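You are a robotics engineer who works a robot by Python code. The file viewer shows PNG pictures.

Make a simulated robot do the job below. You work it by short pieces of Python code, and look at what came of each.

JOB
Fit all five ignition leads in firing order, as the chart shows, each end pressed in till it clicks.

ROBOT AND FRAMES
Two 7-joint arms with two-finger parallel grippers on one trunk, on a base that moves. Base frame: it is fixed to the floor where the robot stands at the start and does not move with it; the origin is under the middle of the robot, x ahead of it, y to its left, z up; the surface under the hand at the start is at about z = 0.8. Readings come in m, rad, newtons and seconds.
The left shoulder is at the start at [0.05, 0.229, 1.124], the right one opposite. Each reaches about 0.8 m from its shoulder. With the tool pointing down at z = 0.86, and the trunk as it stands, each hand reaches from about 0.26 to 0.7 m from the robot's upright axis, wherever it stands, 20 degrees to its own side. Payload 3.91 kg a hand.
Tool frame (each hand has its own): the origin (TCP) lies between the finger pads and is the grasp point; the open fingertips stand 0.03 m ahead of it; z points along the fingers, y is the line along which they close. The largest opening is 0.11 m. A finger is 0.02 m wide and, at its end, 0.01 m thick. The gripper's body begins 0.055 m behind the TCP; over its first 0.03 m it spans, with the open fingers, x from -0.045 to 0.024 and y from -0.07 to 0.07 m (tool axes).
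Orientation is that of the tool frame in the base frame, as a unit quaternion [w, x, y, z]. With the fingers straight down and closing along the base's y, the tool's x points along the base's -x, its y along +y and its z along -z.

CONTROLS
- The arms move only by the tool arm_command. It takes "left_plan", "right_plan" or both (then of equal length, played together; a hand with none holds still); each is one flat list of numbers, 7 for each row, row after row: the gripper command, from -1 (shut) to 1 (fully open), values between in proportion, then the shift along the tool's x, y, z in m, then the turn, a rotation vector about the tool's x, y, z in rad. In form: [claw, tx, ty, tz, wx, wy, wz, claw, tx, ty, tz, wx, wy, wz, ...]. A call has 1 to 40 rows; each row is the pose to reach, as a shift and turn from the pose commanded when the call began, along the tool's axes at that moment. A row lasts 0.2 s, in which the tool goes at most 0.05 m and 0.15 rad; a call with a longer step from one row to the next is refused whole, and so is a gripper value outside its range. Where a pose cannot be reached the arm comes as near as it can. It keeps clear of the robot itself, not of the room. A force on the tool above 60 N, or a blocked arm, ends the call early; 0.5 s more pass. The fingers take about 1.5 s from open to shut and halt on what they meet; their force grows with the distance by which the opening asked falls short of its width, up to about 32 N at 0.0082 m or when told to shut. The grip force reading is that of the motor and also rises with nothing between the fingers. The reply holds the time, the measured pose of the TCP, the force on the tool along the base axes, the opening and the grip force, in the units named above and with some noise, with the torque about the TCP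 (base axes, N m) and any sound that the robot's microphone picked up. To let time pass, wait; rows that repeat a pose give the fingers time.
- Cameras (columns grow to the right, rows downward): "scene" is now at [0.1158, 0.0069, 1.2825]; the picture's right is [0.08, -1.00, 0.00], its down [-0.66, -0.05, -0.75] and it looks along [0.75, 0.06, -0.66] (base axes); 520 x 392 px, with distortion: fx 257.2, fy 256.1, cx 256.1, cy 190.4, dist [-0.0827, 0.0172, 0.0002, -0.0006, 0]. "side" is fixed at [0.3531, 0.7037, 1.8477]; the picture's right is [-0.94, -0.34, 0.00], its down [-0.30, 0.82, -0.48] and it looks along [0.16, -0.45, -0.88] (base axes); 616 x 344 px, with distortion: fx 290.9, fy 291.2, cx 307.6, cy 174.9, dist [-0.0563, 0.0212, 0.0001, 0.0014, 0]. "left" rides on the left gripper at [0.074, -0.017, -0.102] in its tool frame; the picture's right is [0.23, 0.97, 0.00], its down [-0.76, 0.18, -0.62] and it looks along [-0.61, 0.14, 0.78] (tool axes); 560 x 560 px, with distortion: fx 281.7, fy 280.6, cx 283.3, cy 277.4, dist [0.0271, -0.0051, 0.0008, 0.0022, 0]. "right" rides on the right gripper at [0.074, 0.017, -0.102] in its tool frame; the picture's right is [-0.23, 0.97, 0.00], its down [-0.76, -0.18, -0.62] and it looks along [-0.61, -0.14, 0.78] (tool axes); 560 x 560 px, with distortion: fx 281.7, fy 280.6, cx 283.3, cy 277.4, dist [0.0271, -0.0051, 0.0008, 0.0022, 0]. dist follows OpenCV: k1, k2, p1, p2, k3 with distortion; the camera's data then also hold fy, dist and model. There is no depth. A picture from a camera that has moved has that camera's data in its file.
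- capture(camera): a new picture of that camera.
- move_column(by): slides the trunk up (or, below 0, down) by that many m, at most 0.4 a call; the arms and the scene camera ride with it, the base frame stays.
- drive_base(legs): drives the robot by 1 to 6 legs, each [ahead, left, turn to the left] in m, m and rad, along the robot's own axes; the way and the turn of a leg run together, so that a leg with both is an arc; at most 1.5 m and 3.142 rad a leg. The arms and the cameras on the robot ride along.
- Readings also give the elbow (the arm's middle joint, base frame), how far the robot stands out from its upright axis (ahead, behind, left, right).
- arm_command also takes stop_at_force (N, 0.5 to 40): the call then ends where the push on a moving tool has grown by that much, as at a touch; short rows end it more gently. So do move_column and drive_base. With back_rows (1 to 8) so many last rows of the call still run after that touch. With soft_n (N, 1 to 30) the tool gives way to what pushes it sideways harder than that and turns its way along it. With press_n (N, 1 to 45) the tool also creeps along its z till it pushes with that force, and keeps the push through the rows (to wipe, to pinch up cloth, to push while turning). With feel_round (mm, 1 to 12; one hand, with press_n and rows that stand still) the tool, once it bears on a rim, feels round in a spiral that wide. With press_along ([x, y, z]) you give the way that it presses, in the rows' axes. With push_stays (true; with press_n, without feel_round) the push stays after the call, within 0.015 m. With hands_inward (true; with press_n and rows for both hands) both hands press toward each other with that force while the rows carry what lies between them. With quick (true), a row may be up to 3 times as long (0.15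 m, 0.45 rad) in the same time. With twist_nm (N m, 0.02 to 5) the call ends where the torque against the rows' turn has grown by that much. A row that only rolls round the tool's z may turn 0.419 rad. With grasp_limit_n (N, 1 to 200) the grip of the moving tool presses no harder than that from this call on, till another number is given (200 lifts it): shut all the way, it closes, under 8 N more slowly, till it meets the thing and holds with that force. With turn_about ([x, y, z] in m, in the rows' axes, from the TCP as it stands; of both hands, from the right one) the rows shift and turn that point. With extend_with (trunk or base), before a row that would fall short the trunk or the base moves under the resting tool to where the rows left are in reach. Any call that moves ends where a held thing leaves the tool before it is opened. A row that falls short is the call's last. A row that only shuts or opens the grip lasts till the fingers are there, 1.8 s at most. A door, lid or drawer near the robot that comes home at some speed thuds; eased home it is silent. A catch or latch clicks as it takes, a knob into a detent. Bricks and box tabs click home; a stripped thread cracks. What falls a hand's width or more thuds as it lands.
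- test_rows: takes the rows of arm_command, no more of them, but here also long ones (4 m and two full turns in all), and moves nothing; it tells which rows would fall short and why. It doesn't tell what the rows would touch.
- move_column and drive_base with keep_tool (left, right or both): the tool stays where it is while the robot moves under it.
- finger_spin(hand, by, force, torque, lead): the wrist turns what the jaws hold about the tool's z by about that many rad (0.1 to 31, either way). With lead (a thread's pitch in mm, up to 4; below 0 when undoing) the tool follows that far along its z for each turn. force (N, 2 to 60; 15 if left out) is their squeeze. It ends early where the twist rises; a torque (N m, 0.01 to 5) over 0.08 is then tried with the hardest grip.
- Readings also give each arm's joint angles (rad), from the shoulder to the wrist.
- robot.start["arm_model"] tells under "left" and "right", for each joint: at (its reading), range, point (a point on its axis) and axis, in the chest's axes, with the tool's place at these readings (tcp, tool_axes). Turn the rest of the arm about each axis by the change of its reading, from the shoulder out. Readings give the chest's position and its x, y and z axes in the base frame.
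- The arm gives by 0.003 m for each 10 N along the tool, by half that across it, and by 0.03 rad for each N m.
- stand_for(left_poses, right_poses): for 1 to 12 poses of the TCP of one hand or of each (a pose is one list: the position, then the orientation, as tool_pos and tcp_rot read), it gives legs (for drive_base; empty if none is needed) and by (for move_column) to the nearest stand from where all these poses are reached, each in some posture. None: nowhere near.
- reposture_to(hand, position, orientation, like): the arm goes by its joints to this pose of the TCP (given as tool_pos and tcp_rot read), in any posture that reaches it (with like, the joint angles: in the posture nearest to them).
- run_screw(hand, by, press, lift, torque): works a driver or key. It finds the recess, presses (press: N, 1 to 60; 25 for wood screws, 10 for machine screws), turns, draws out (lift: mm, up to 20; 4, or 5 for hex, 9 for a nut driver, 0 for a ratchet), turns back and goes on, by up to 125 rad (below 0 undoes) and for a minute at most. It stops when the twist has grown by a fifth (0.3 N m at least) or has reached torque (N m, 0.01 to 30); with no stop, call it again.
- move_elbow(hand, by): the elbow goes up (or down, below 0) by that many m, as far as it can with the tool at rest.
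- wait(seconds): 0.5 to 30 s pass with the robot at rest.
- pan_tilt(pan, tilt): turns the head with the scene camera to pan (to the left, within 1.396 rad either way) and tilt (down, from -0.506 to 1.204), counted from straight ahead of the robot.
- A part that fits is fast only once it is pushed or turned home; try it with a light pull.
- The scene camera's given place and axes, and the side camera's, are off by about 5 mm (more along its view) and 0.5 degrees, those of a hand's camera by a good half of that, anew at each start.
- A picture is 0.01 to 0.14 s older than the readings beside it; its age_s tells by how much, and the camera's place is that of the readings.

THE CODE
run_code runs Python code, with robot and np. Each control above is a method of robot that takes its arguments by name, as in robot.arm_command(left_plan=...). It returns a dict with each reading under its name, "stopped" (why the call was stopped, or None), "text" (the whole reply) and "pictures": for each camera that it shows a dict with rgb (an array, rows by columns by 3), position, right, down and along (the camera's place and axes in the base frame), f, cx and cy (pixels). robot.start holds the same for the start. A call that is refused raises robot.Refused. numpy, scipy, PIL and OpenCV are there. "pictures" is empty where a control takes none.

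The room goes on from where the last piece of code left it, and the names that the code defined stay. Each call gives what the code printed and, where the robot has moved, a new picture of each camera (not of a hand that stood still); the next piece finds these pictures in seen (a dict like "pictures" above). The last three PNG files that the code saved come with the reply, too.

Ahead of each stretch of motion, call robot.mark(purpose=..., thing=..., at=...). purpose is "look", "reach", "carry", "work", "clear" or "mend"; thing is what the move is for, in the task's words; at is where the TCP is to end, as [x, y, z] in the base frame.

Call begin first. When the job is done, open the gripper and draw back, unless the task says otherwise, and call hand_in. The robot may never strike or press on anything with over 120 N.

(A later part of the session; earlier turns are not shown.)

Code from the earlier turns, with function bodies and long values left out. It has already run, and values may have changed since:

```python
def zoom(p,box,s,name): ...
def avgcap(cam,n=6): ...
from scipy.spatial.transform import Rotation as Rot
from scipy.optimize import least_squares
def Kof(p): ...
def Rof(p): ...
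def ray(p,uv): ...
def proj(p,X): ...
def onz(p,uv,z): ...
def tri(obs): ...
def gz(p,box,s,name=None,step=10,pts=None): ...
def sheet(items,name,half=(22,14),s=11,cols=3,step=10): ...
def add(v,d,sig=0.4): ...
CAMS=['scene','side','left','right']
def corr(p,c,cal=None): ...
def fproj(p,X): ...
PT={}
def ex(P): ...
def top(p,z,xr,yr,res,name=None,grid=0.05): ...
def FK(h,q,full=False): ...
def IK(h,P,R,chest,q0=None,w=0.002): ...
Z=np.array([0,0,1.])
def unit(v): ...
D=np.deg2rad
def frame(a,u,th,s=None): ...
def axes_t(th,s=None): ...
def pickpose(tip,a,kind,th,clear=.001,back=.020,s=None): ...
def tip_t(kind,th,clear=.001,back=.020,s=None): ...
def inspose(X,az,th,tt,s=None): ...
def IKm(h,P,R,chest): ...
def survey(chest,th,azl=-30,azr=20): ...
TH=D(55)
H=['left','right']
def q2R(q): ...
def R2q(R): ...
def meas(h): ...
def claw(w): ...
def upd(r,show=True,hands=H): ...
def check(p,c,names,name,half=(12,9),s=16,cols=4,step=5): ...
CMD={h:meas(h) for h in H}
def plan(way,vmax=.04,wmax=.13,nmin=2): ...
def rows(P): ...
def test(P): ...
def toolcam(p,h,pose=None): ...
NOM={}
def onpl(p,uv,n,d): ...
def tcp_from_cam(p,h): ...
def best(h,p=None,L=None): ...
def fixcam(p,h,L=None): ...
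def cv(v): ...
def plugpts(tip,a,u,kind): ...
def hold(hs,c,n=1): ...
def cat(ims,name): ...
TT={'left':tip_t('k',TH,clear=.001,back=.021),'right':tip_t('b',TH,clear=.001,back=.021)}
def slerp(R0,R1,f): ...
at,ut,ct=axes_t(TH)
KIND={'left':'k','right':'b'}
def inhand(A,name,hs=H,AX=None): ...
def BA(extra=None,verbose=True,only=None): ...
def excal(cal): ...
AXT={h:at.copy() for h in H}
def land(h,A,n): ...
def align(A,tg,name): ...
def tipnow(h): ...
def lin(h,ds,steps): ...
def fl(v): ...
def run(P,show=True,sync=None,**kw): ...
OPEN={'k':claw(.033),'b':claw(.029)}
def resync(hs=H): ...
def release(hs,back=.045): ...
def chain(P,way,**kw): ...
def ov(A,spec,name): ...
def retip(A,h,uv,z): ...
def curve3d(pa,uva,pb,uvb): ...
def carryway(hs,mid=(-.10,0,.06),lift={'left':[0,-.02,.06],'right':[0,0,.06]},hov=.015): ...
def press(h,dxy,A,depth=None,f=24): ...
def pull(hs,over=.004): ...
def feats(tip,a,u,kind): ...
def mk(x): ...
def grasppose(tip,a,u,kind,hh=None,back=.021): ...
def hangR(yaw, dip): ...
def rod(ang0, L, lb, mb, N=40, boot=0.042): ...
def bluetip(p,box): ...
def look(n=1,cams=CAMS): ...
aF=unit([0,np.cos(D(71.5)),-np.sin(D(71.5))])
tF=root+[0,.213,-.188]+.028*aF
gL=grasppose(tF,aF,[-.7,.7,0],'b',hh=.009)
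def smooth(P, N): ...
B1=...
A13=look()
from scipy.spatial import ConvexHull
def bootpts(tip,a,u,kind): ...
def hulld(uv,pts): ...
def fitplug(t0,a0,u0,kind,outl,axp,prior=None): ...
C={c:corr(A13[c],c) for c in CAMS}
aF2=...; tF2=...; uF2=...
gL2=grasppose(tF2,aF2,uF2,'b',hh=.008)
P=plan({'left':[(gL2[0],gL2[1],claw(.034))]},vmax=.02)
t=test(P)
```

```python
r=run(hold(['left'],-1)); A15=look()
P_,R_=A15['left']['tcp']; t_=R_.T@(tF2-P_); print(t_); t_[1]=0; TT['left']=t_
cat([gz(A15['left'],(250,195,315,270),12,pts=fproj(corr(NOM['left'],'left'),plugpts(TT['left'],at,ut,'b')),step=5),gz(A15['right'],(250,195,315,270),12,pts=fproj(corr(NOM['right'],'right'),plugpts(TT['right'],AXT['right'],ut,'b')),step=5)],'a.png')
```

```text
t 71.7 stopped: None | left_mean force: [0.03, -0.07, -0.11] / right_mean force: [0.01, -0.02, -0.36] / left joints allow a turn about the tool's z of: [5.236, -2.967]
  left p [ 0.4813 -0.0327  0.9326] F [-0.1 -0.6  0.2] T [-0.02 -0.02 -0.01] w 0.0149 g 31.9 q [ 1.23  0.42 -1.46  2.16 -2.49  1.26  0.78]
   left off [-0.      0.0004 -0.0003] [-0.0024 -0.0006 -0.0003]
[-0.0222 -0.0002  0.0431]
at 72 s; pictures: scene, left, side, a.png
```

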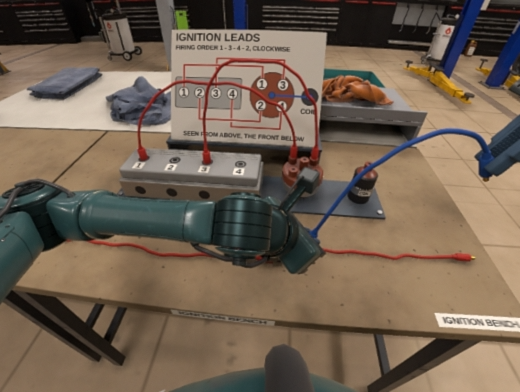

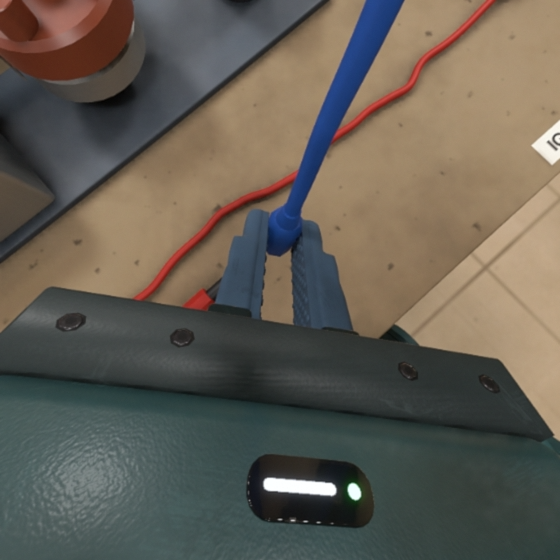

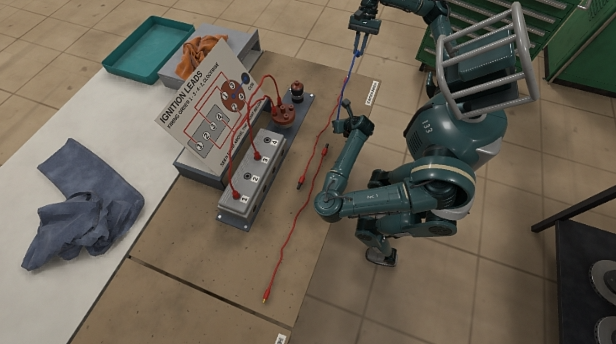

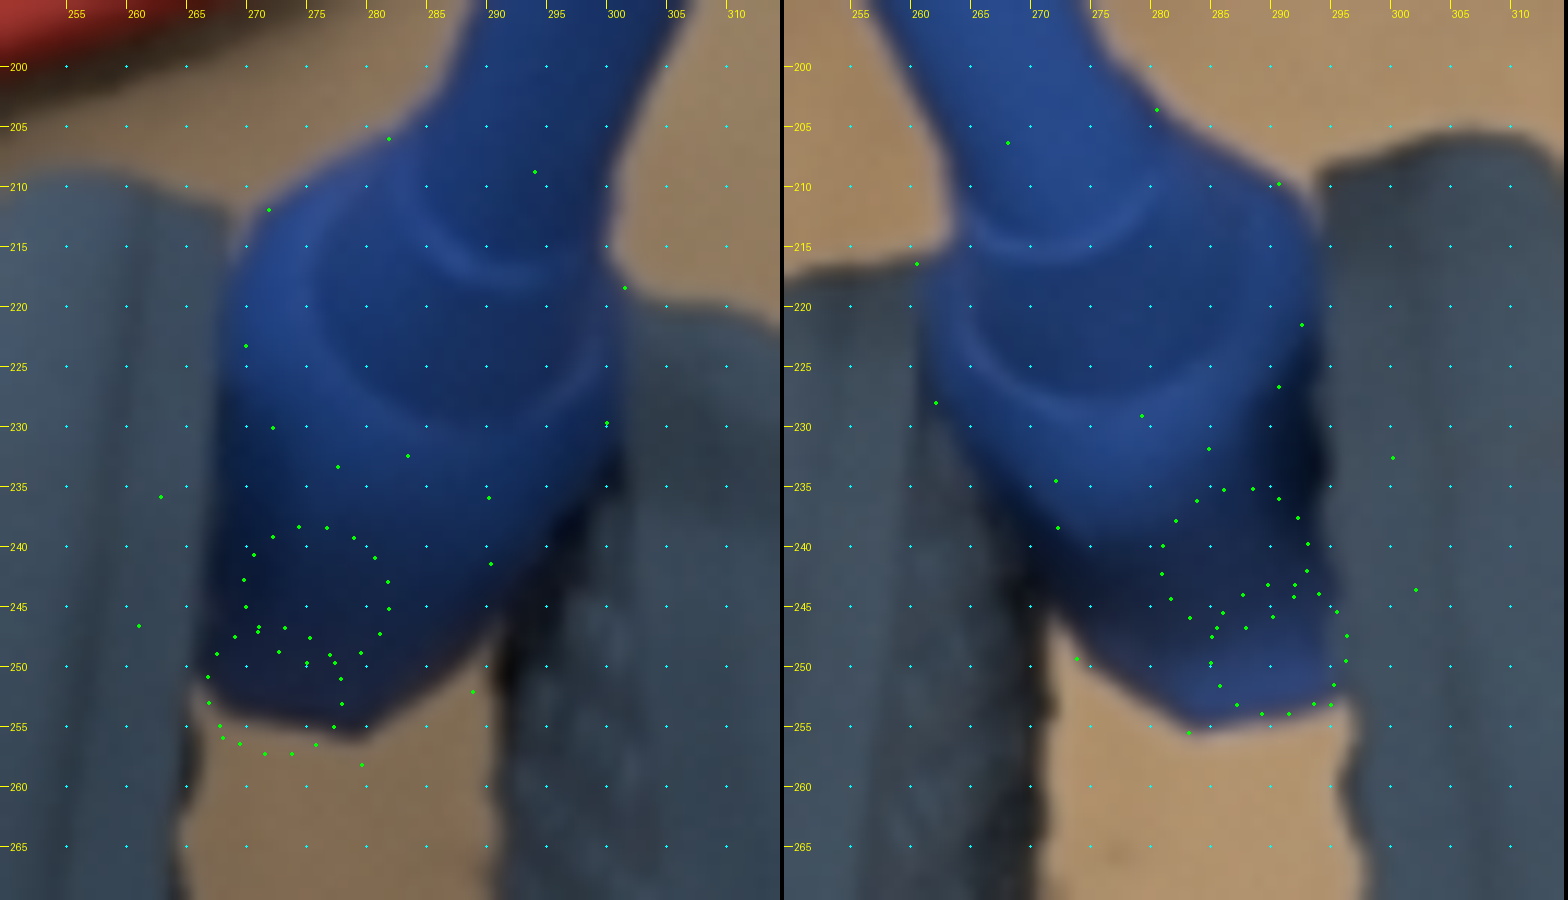

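```python
AXT['left']=axes_t(D(53.3))[0]; TT['left']=TT['left']-.0014*ut
def thof(h): return np.arctan2(-AXT[h][0],AXT[h][2])
AZ={'left':D(-32),'right':D(45)}; TG={'left':'TC','right':'CO'}
way={}
for h in H:
    g=inspose(PT[TG[h]]+.015*Z,AZ[h],thof(h),TT[h])
    way[h]=[(g[0]+([-.09,0,.035] if h=='left' else [-.09,-.01,.075]),slerp(CMD[h][1],g[1],.8)),g]
P=plan(way,vmax=.03,wmax=.11); t=test(P)
if 'every row' in t['text']:
    robot.mark(purpose='carry',thing='blue coil lead',at=fl(way['left'][-1][0]))
    r=run(P); A16=look(); align(A16,TG,'a.png')
def cross(A,name):
    it=[]
    for h,o in(('left','right'),('right','left')):
        P_,R_=A[h]['tcp']; pts=np.r_[plugpts(P_+R_@TT[h],R_@AXT[h],R_@ut,KIND[h]),[PT[TG[h]]]]; uv=fproj(corr(A[o],o),pts); it.append((A[o],(uv.min(0)+uv.max(0))/2,uv))
    sheet(it,name,(42,42),9,2)
cross(A16,'b.png')
```

```text
13 rows: every row is in reach
t 74.8 stopped: None | left joints allow a turn about the tool's z of: [4.887, -2.793] / right joints allow a turn about the tool's z of: [4.363, -2.443]
  left p [ 0.7144 -0.0363  0.9813] F [ 0.2 -0.1 -0.5] T [-0.02  0.04  0.01] w 0.0149 g 31.8 q [ 1.31  0.22 -1.29  1.36 -2.38  0.93  0.66]
  right p [ 0.7162 -0.2233  0.9791] F [-0.2 -0.3  0.6] T [0.02 0.   0.04] w 0.0144 g 32.0 q [ 1.58  0.93 -1.68  1.39 -1.09  0.62 -0.58]
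   left off [-0.     -0.0004  0.0002] [-0.0027 -0.0019 -0.002 ]
   right off [ 0.001  -0.0012 -0.0008] [0.0011 0.0011 0.0031]
left TC land-socket [-0.0001 -0.0004  0.    ] height 0.015175605892271626 axis [ 0.0019 -0.0026 -1.    ]
   px of land [269.3803 257.4363] px per mm x [-0.5914 -1.3414] y [-1.3743  0.5046]
right CO land-socket [ 0.0009 -0.001   0.    ] height 0.014167171625817376 axis [-0.0012  0.001  -1.    ]
   px of land [294.1112 255.6641] px per mm x [ 0.9032 -1.2189] y [-1.2209 -0.8073]
at 75 s; pictures: scene, right, left, side, a.png, b.png
```

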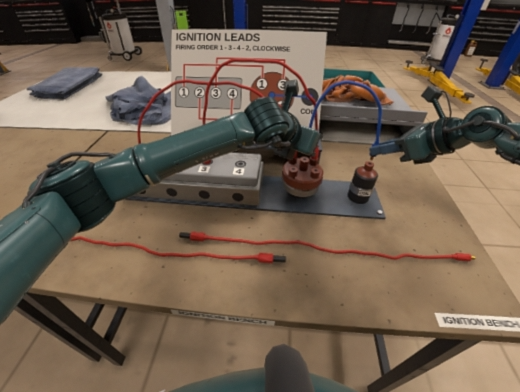

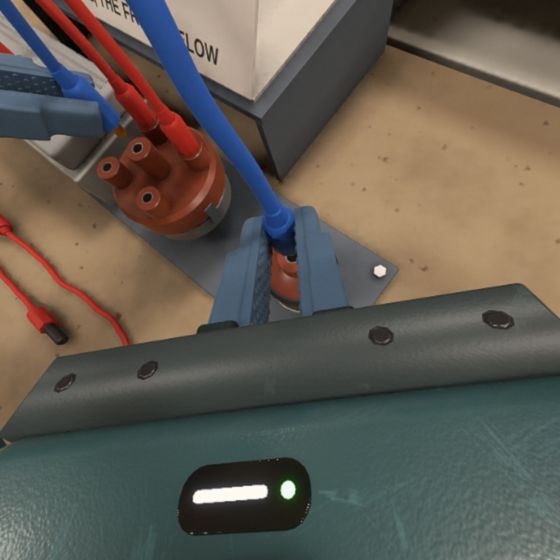

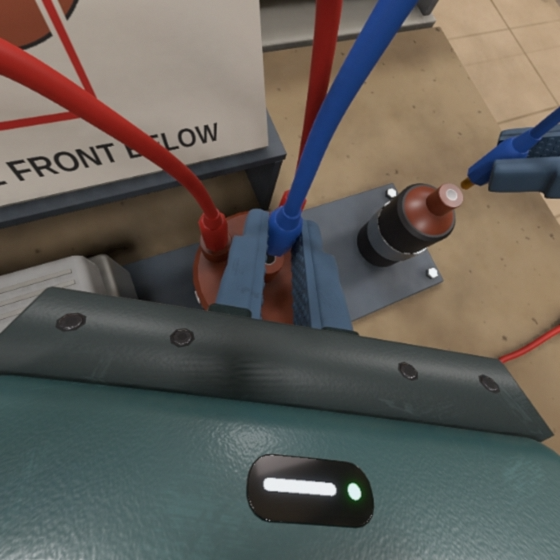

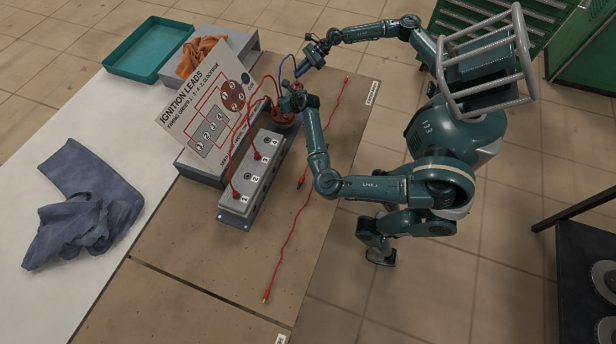

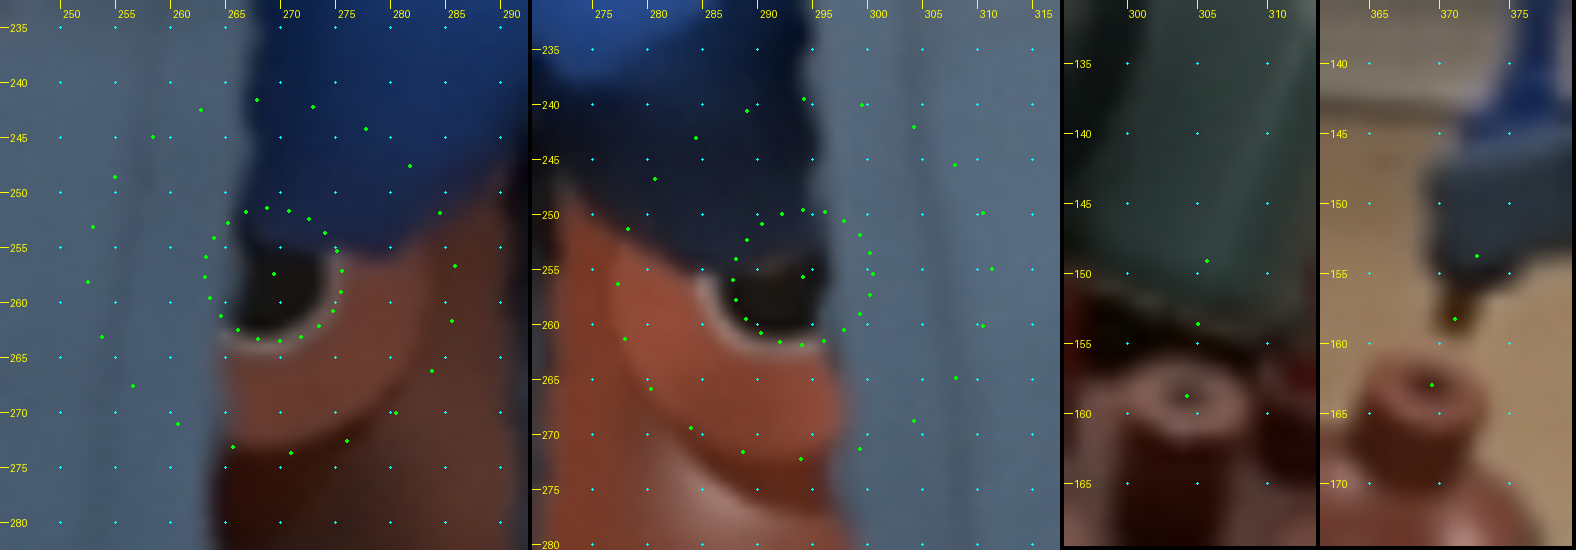

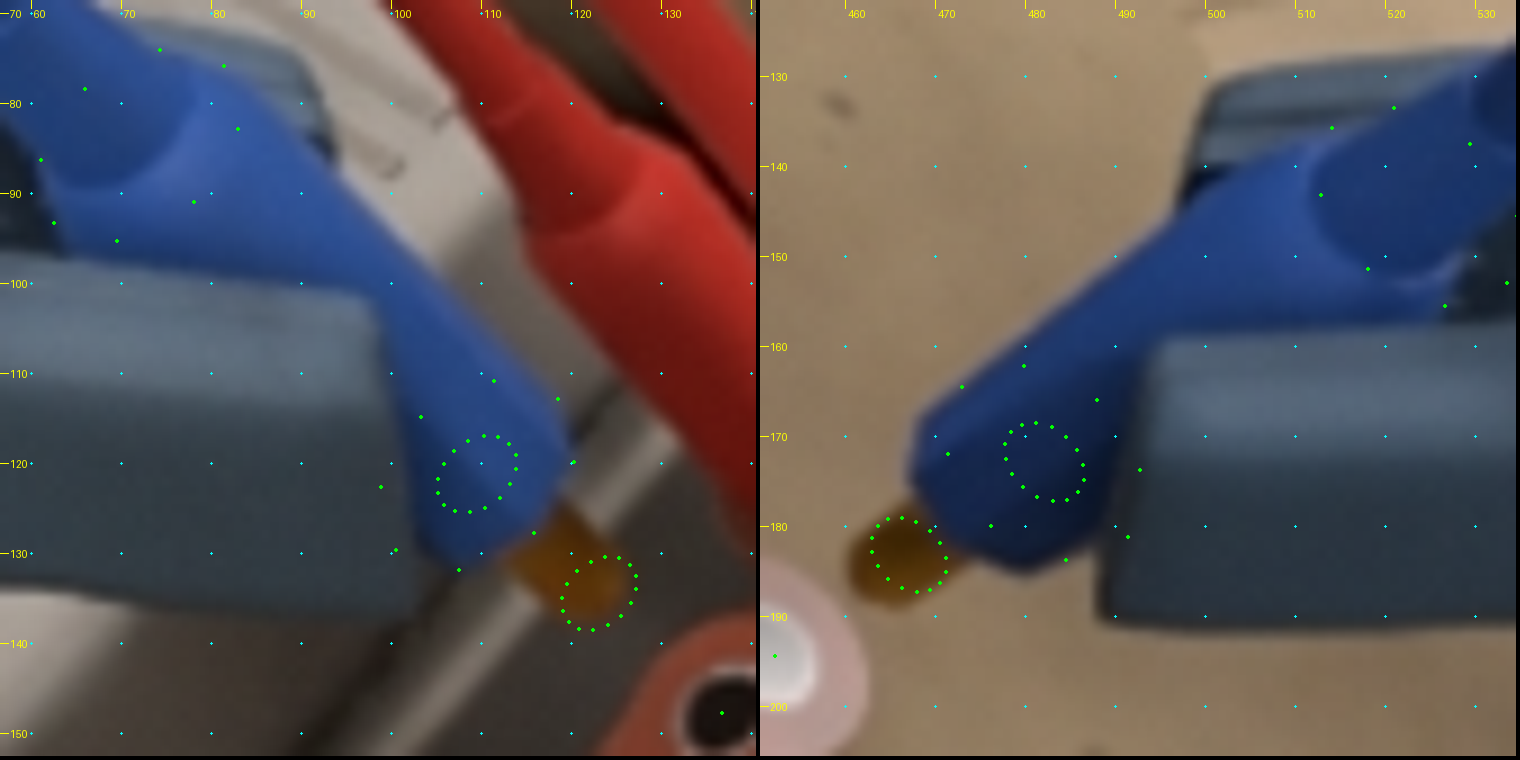

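```python
r=press('left',(.0005,.0008),A16)
if r.get('heard'): r=press('right',(-.0007,.0009),A16)
```

```text
t 77.5 stopped: None | left joints allow a turn about the tool's z of: [5.061, -2.967] / heard: snap
  left p [ 0.7139 -0.0346  0.9523] F [-1.4  0.8 15.2] T [-0.11 -0.11 -0.01] w 0.0148 g 31.9 q [ 1.25  0.23 -1.3   1.35 -2.45  0.87  0.68]
   left off [-0.0007  0.0005  0.0101] [-0.0123 -0.017  -0.004 ]
   depth [ 0.0005  0.0003 -0.0134]
t 79.9 stopped: None | right joints allow a turn about the tool's z of: [4.538, -2.443] / heard: snap
  right p [ 0.7142 -0.2232  0.9536] F [-1.1 -2.  13.8] T [ 0.13 -0.19  0.04] w 0.0144 g 32.1 q [ 1.52  0.93 -1.7   1.39 -1.05  0.54 -0.64]
   right off [-0.0009 -0.0011  0.0119] [ 0.0107 -0.0228 -0.0063]
   depth [ 0.0001 -0.0005 -0.0112]
at 80 s; pictures: scene, right, left, side
```

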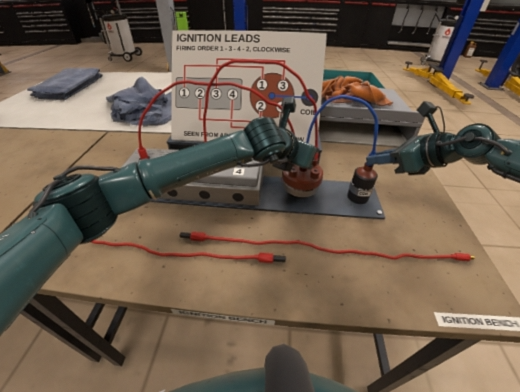

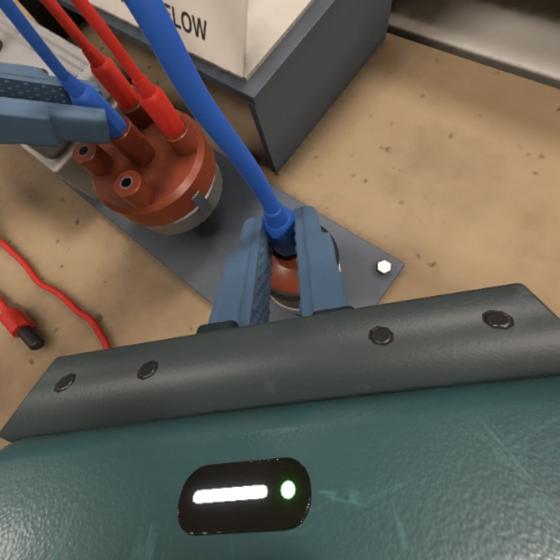

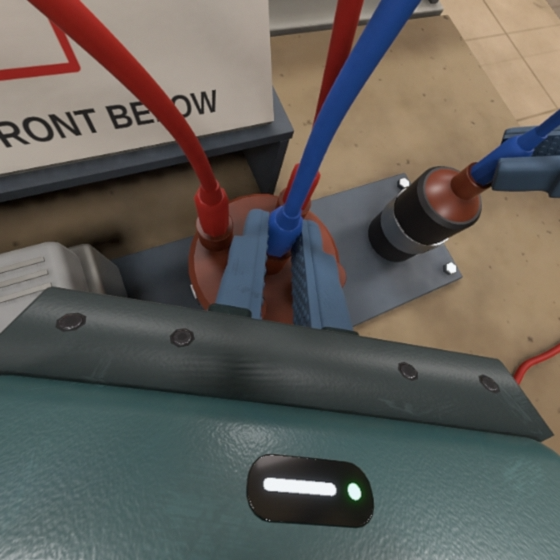

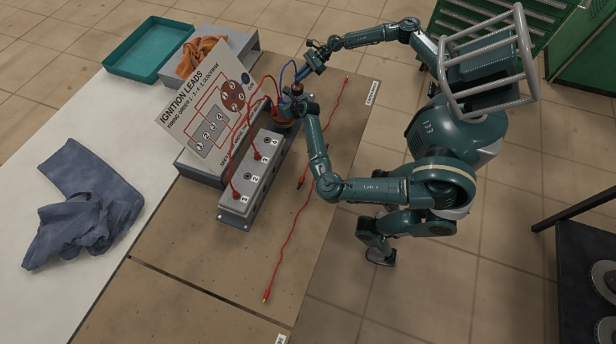

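```python
robot.mark(purpose='work',thing='light pull on both ends of the coil lead',at=fl(best('right')[0]))
r=pull(H,.0045)
A17=look(); c=corr(A17['scene'],'scene')
aBk=unit([.017,1,0]); aBb=-aBk
sheet([(A17['scene'],fproj(c,PT[n]-.025*a),fproj(c,plugpts(PT[n],a,Z,n[1]))) for n,a in(('Bk',aBk),('Bb',aBb),('Ck',aBb))],'a.png',(20,14),12,3,5)
cat([gz(A17['left'],(430,130,530,230),7),gz(A17['right'],(70,70,210,210),5)],'b.png')
```

```text
t 80.7 stopped: None | left joints allow a turn about the tool's z of: [4.887, -2.967] / right joints allow a turn about the tool's z of: [4.363, -2.443]
  left p [ 0.7143 -0.0349  0.9519] F [ 0.  -1.7 -3.9] T [-0.04  0.09 -0.04] w 0.0148 g 32.1 q [ 1.26  0.22 -1.3   1.35 -2.43  0.89  0.66]
  right p [ 0.7134 -0.222   0.9547] F [ 0.9 -0.3 -5.2] T [-0.07 -0.03 -0.02] w 0.0144 g 32.0 q [ 1.55  0.92 -1.71  1.39 -1.07  0.57 -0.61]
   left off [-0.0005 -0.0001 -0.0038] [-0.0022  0.0028 -0.0011]
   right off [-0.0006  0.0001 -0.0032] [-0.0006  0.0006 -0.002 ]
   depth left [-0.0001  0.0003 -0.0135]
   depth right [-0.0007  0.0003 -0.0105]
at 81 s; pictures: scene, side, a.png, b.png
```

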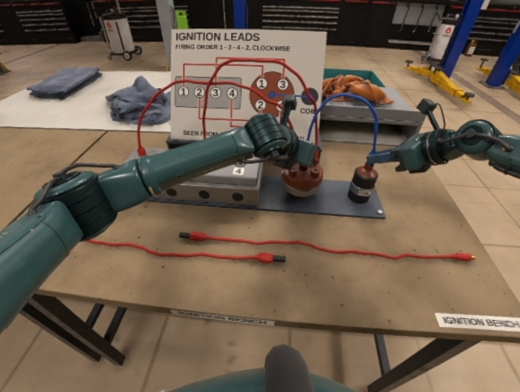

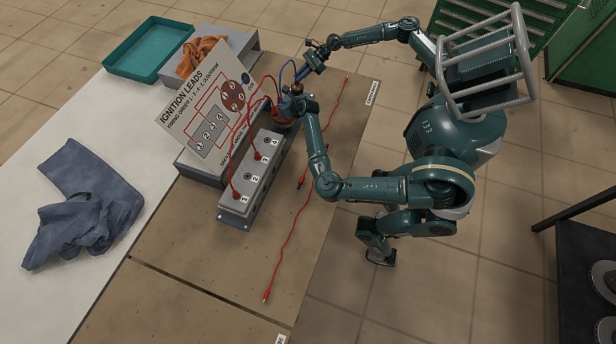

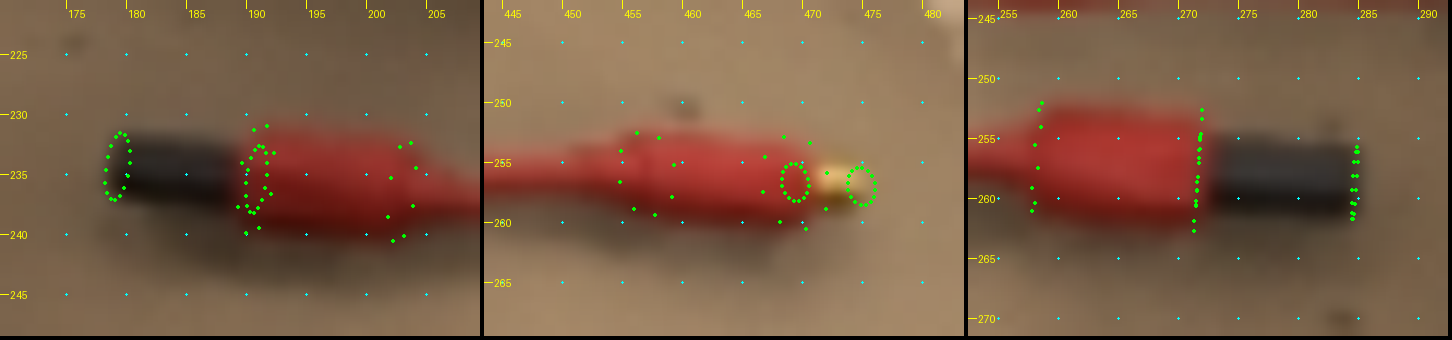

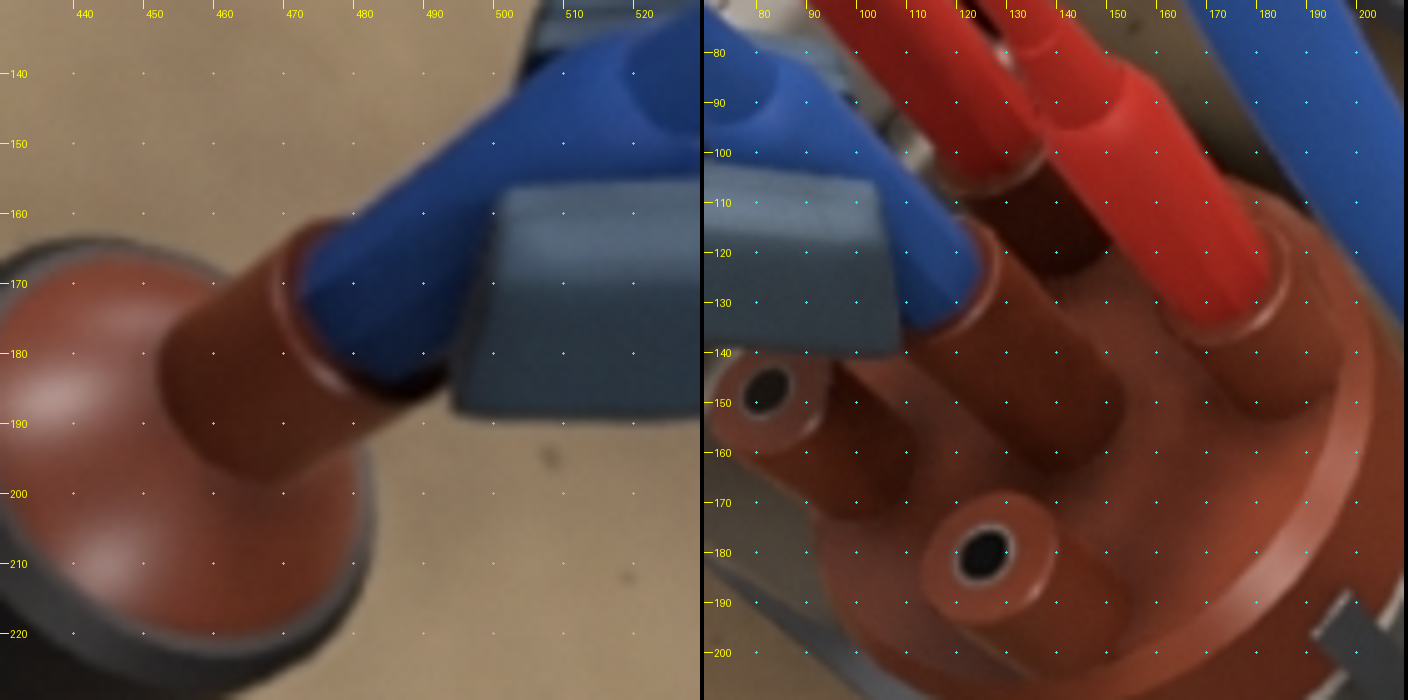

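```python
pl=pickpose(PT['Bk'],aBk,'k',TH,clear=.0012,back=.021); pr=pickpose(PT['Bb'],aBb,'b',TH,clear=.0012,back=.021)
OPEN['b']=claw(.027)
P=release(H)
way={'left':[([.585,.08,.965],slerp(CMD['left'][1],pl[1],.45)),(pl[0]+.03*Z,pl[1],claw(.033))],'right':[([.60,-.33,.965],slerp(CMD['right'][1],pr[1],.45)),(pr[0]+.03*Z,pr[1],claw(.031))]}
t=test(chain(P,way))
if 'every row' in t['text']:
    robot.mark(purpose='clear',thing='blue coil lead',at=fl(P['left'][-1][0]))
    r=run(P,sync=1)
    if not r['stopped']:
        robot.mark(purpose='reach',thing='both ends of the ignition lead for cylinder 4',at=fl(pl[0]))
        r=run(plan(way))
        KIND={'left':'k','right':'b'}; AXT={h:at.copy() for h in H}
        A18=look(); ov(A18,[('left',PT['Bk'],aBk,'k'),('right',PT['Bb'],aBb,'b')],'a.png')
```

```text
20 rows: every row is in reach
t 83.0 stopped: None | left joints allow a turn about the tool's z of: [5.061, -2.793] / right joints allow a turn about the tool's z of: [4.189, -2.443]
  left p [ 0.6843 -0.0147  0.9816] F [ 0.3 -0.3  0.2] T [0. 0. 0.] w 0.0263 g 0.0 q [ 1.28  0.32 -1.27  1.55 -2.42  1.    0.72]
  right p [ 0.689  -0.2464  0.9863] F [0.4 0.  0.6] T [-0.02  0.    0.01] w 0.0264 g 0.1 q [ 1.61  1.04 -1.7   1.5  -1.08  0.63 -0.58]
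   left off [0.0006 0.     0.0007] [ 0.0022 -0.003  -0.0029]
   right off [0.0003 0.     0.0003] [ 0.0004 -0.0019  0.0002]
t 86.6 stopped: None | left joints allow a turn about the tool's z of: [2.618, -3.316] / right joints allow a turn about the tool's z of: [3.84, -2.269]
  left p [0.5599 0.1782 0.863 ] F [-0.8  0.3 -0.3] T [ 0.   -0.01 -0.03] w 0.0326 g 0.0 q [ 1.6   0.29 -1.95  1.49 -1.74  1.77 -0.39]
  right p [ 0.5485 -0.397   0.8612] F [-0.8  0.8  0.1] T [ 0.01 -0.02  0.01] w 0.0298 g 0.0 q [ 1.76  0.92 -2.18  1.66 -1.94  1.53 -0.75]
   left off [-0.0008 -0.0008  0.0008] [0.0031 0.0014 0.0012]
   right off [-0.0002 -0.0011 -0.001 ] [0.0027 0.0012 0.001 ]
left tip px [274.0973 218.7536]
right tip px [283.2869 204.7158]
at 87 s; pictures: scene, right, left, side, a.png
```

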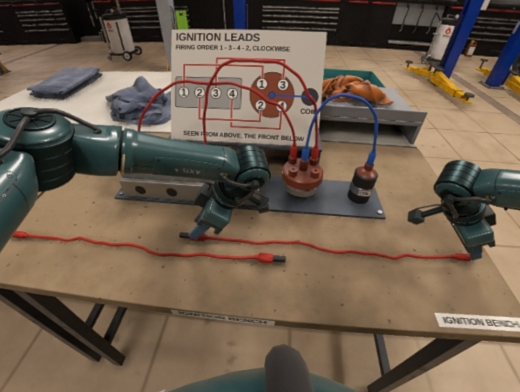

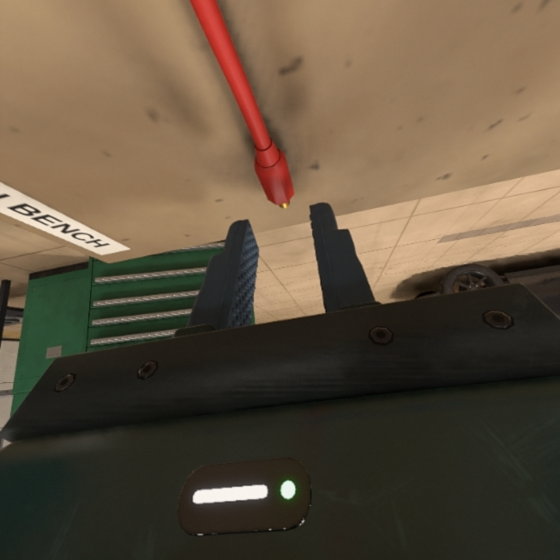

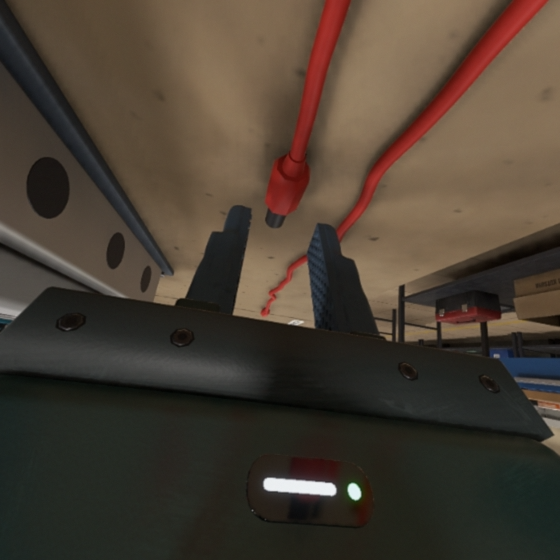

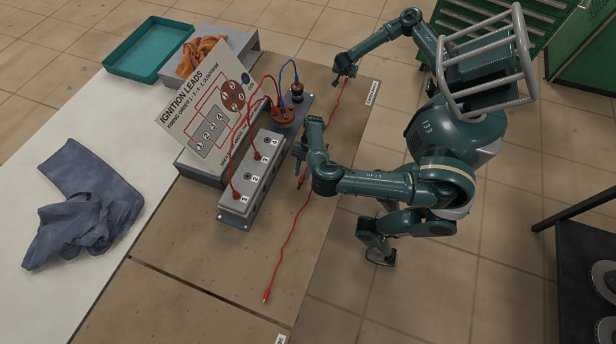

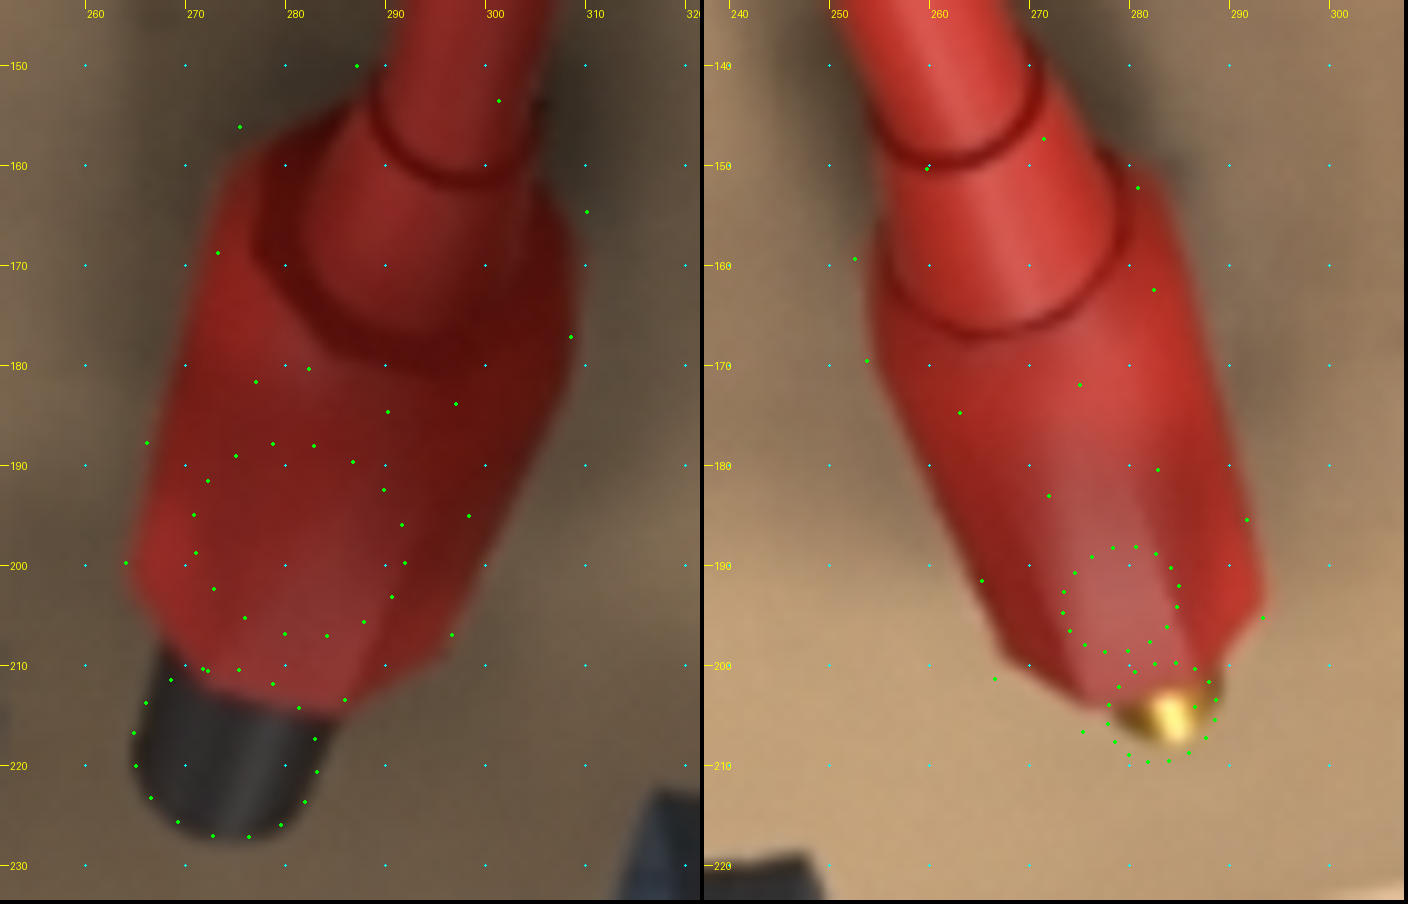

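```python
TIP={'left':.7*retip(A18,'left',(273.8,219.8),.8088)+.3*PT['Bk'],'right':.7*retip(A18,'right',(284,202.7),.8072)+.3*PT['Bb']}; print(TIP)
pl=pickpose(TIP['left'],aBk,'k',TH,clear=.001,back=.021); pr=pickpose(TIP['right'],aBb,'b',TH,clear=.001,back=.021)
r=run(plan({'left':[pl],'right':[pr]},vmax=.01),stop_at_force=6)
if not r['stopped']: r=run(hold(H,-1))
A19=look()
for h in H:
    P_,R_=A19[h]['tcp']; t_=R_.T@(TIP[h]-P_); print(h,t_); t_[1]=0; TT[h]=t_
cat([gz(A19[h],(245,190,315,280),9,pts=fproj(corr(NOM[h],h),plugpts(TT[h],at,ut,KIND[h]))) for h in H],'a.png')
```

```text
{'left': array([0.5613, 0.2383, 0.8088]), 'right': array([ 0.5484, -0.4393,  0.8073])}
t 88.5 stopped: None | left joints allow a turn about the tool's z of: [2.618, -3.491] / right joints allow a turn about the tool's z of: [3.84, -2.269]
  left p [0.5595 0.1801 0.8322] F [0.6 0.  0.7] T [0.   0.03 0.  ] w 0.0326 g 0.0 q [ 1.54  0.28 -1.98  1.45 -1.78  1.72 -0.38]
  right p [ 0.5484 -0.3951  0.8323] F [-0.9 -1.  -0.1] T [-0.01  0.02 -0.04] w 0.0298 g 0.0 q [ 1.69  0.89 -2.19  1.62 -1.96  1.48 -0.71]
   left off [-0.0008 -0.0004  0.0005] [0.0025 0.0006 0.0023]
   right off [-0.0007  0.0001  0.0011] [ 0.0037  0.002  -0.001 ]
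t 89.2 stopped: None | left_mean force: [-0.16, 0.0, -0.15] / right_mean force: [0.11, 0.22, -0.22] / left joints allow a turn about the tool's z of: [2.618, -3.491] / right joints allow a turn about the tool's z of: [3.84, -2.269]
  left p [0.5596 0.18   0.8321] F [-0.5  0.3 -0.1] T [ 0.01 -0.04  0.02] w 0.0181 g 31.4 q [ 1.54  0.27 -1.98  1.45 -1.78  1.72 -0.38]
  right p [ 0.5485 -0.395   0.8323] F [ 0.2 -0.5  0.6] T [-0.02 -0.03 -0.02] w 0.0142 g 31.9 q [ 1.69  0.89 -2.19  1.63 -1.96  1.48 -0.71]
   left off [-0.0002 -0.0004  0.0002] [0.001  0.     0.0008]
   right off [-0.0006  0.0002  0.0002] [-0.0022 -0.0006  0.001 ]
left [-0.0347 -0.0008  0.0525]
right [-0.0212  0.0011  0.0452]
at 89 s; pictures: scene, right, left, side, a.png
```

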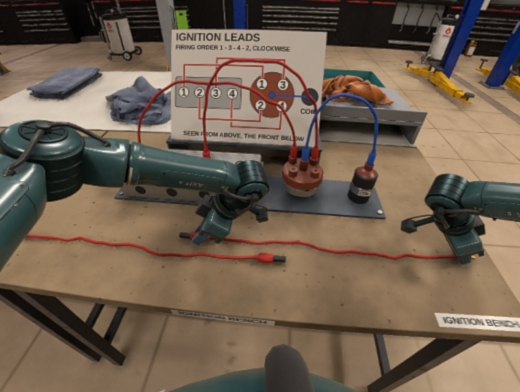

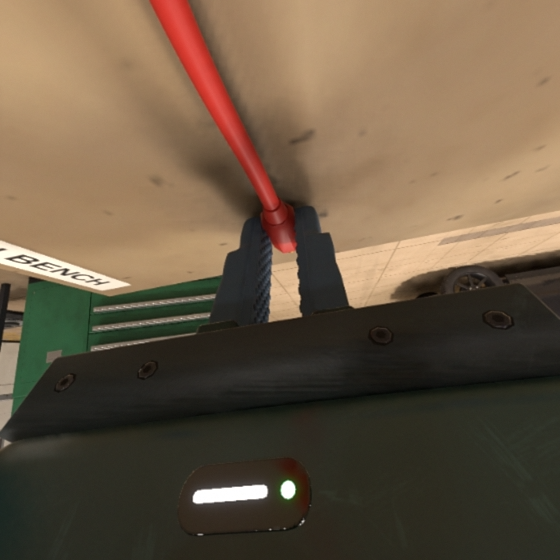

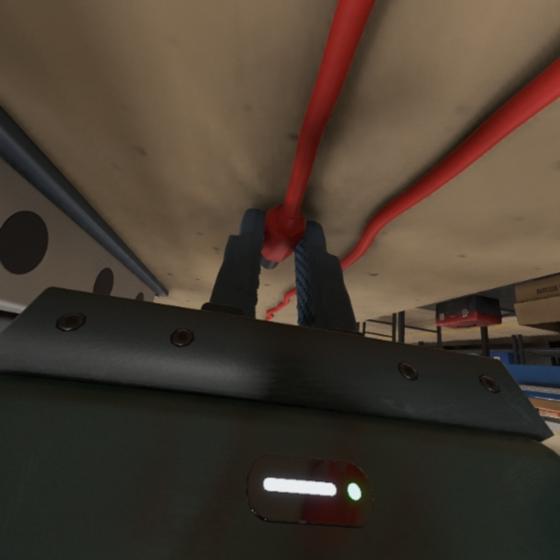

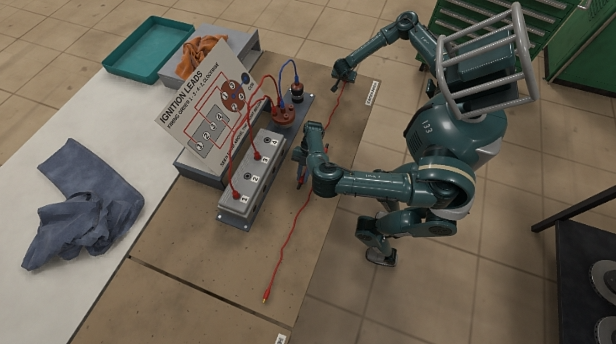

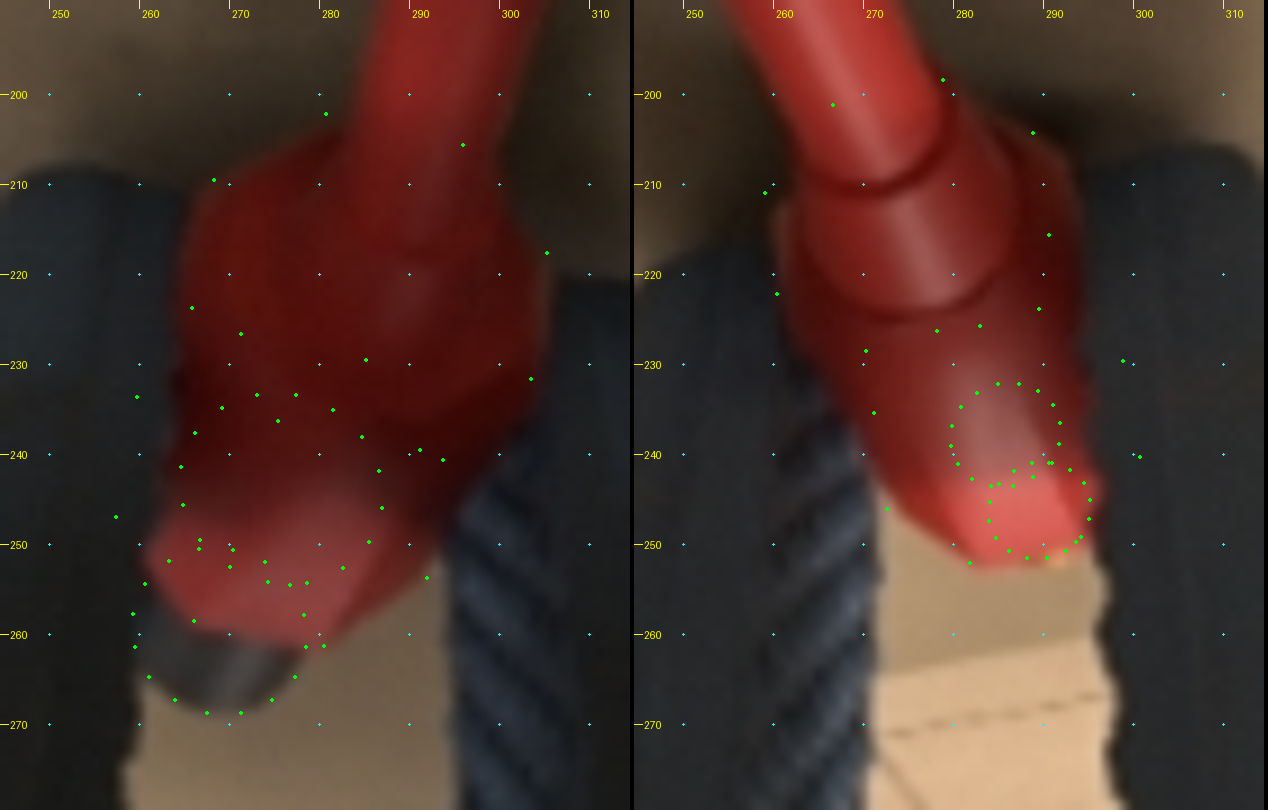

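```python
TT['right']=TT['right']+.0003*ut+[0,.0003,0]
AZ={'left':D(-27),'right':D(33)}; TG={'left':'P4','right':'T4'}
tilt=Rot.from_rotvec([0,D(9),0]).as_matrix()
way={}
for h,lift,mid in(('left',[0,0,.06],[-.11,.03,.06]),('right',[0,.04,.06],[-.09,-.075,.05])):
    g=inspose(PT[TG[h]]+.015*Z,AZ[h],TH,TT[h])
    way[h]=[(CMD[h][0]+lift,slerp(CMD[h][1],tilt@g[1],.15)),(g[0]+mid,slerp(CMD[h][1],tilt@g[1],.92)),g]
P=plan(way,vmax=.03,wmax=.11); t=test(P)
if 'every row' in t['text']:
    robot.mark(purpose='carry',thing='ignition lead for cylinder 4',at=fl(way['left'][-1][0]))
    r=run(P); A20=look(); align(A20,TG,'a.png'); cross(A20,'b.png')
```

```text
22 rows: every row is in reach
t 94.1 stopped: None | left joints allow a turn about the tool's z of: [5.061, -3.316] / right joints allow a turn about the tool's z of: [3.491, -4.887]
  left p [0.7155 0.1243 0.9694] F [1.  0.2 0.1] T [0.03 0.07 0.04] w 0.0183 g 31.6 q [ 1.42  0.66 -1.5   1.6  -2.27  0.72  0.74]
  right p [ 0.6869 -0.0854  0.9671] F [-1.6 -0.6 -0.2] T [-0.01 -0.04  0.  ] w 0.0142 g 31.7 q [ 1.56  0.74 -1.71  1.71 -2.2   0.6   0.75]
   left off [-0.0001  0.0007 -0.0003] [-0.0066  0.0019  0.0006]
   right off [ 0.0022  0.001  -0.0011] [-0.0025  0.0004 -0.0015]
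left P4 land-socket [-0.0003  0.0002  0.    ] height 0.014718905198058962 axis [-0.0019 -0.0066 -1.    ]
   px of land [266.0851 266.2126] px per mm x [-0.4348 -1.2827] y [-1.3231  0.3591]
right T4 land-socket [0.0022 0.0008 0.    ] height 0.013902595817297914 axis [-0.0004 -0.0025 -1.    ]
   px of land [293.604 254.329] px per mm x [ 0.6284 -1.3436] y [-1.3776 -0.5196]
at 94 s; pictures: scene, right, left, side, a.png, b.png
```

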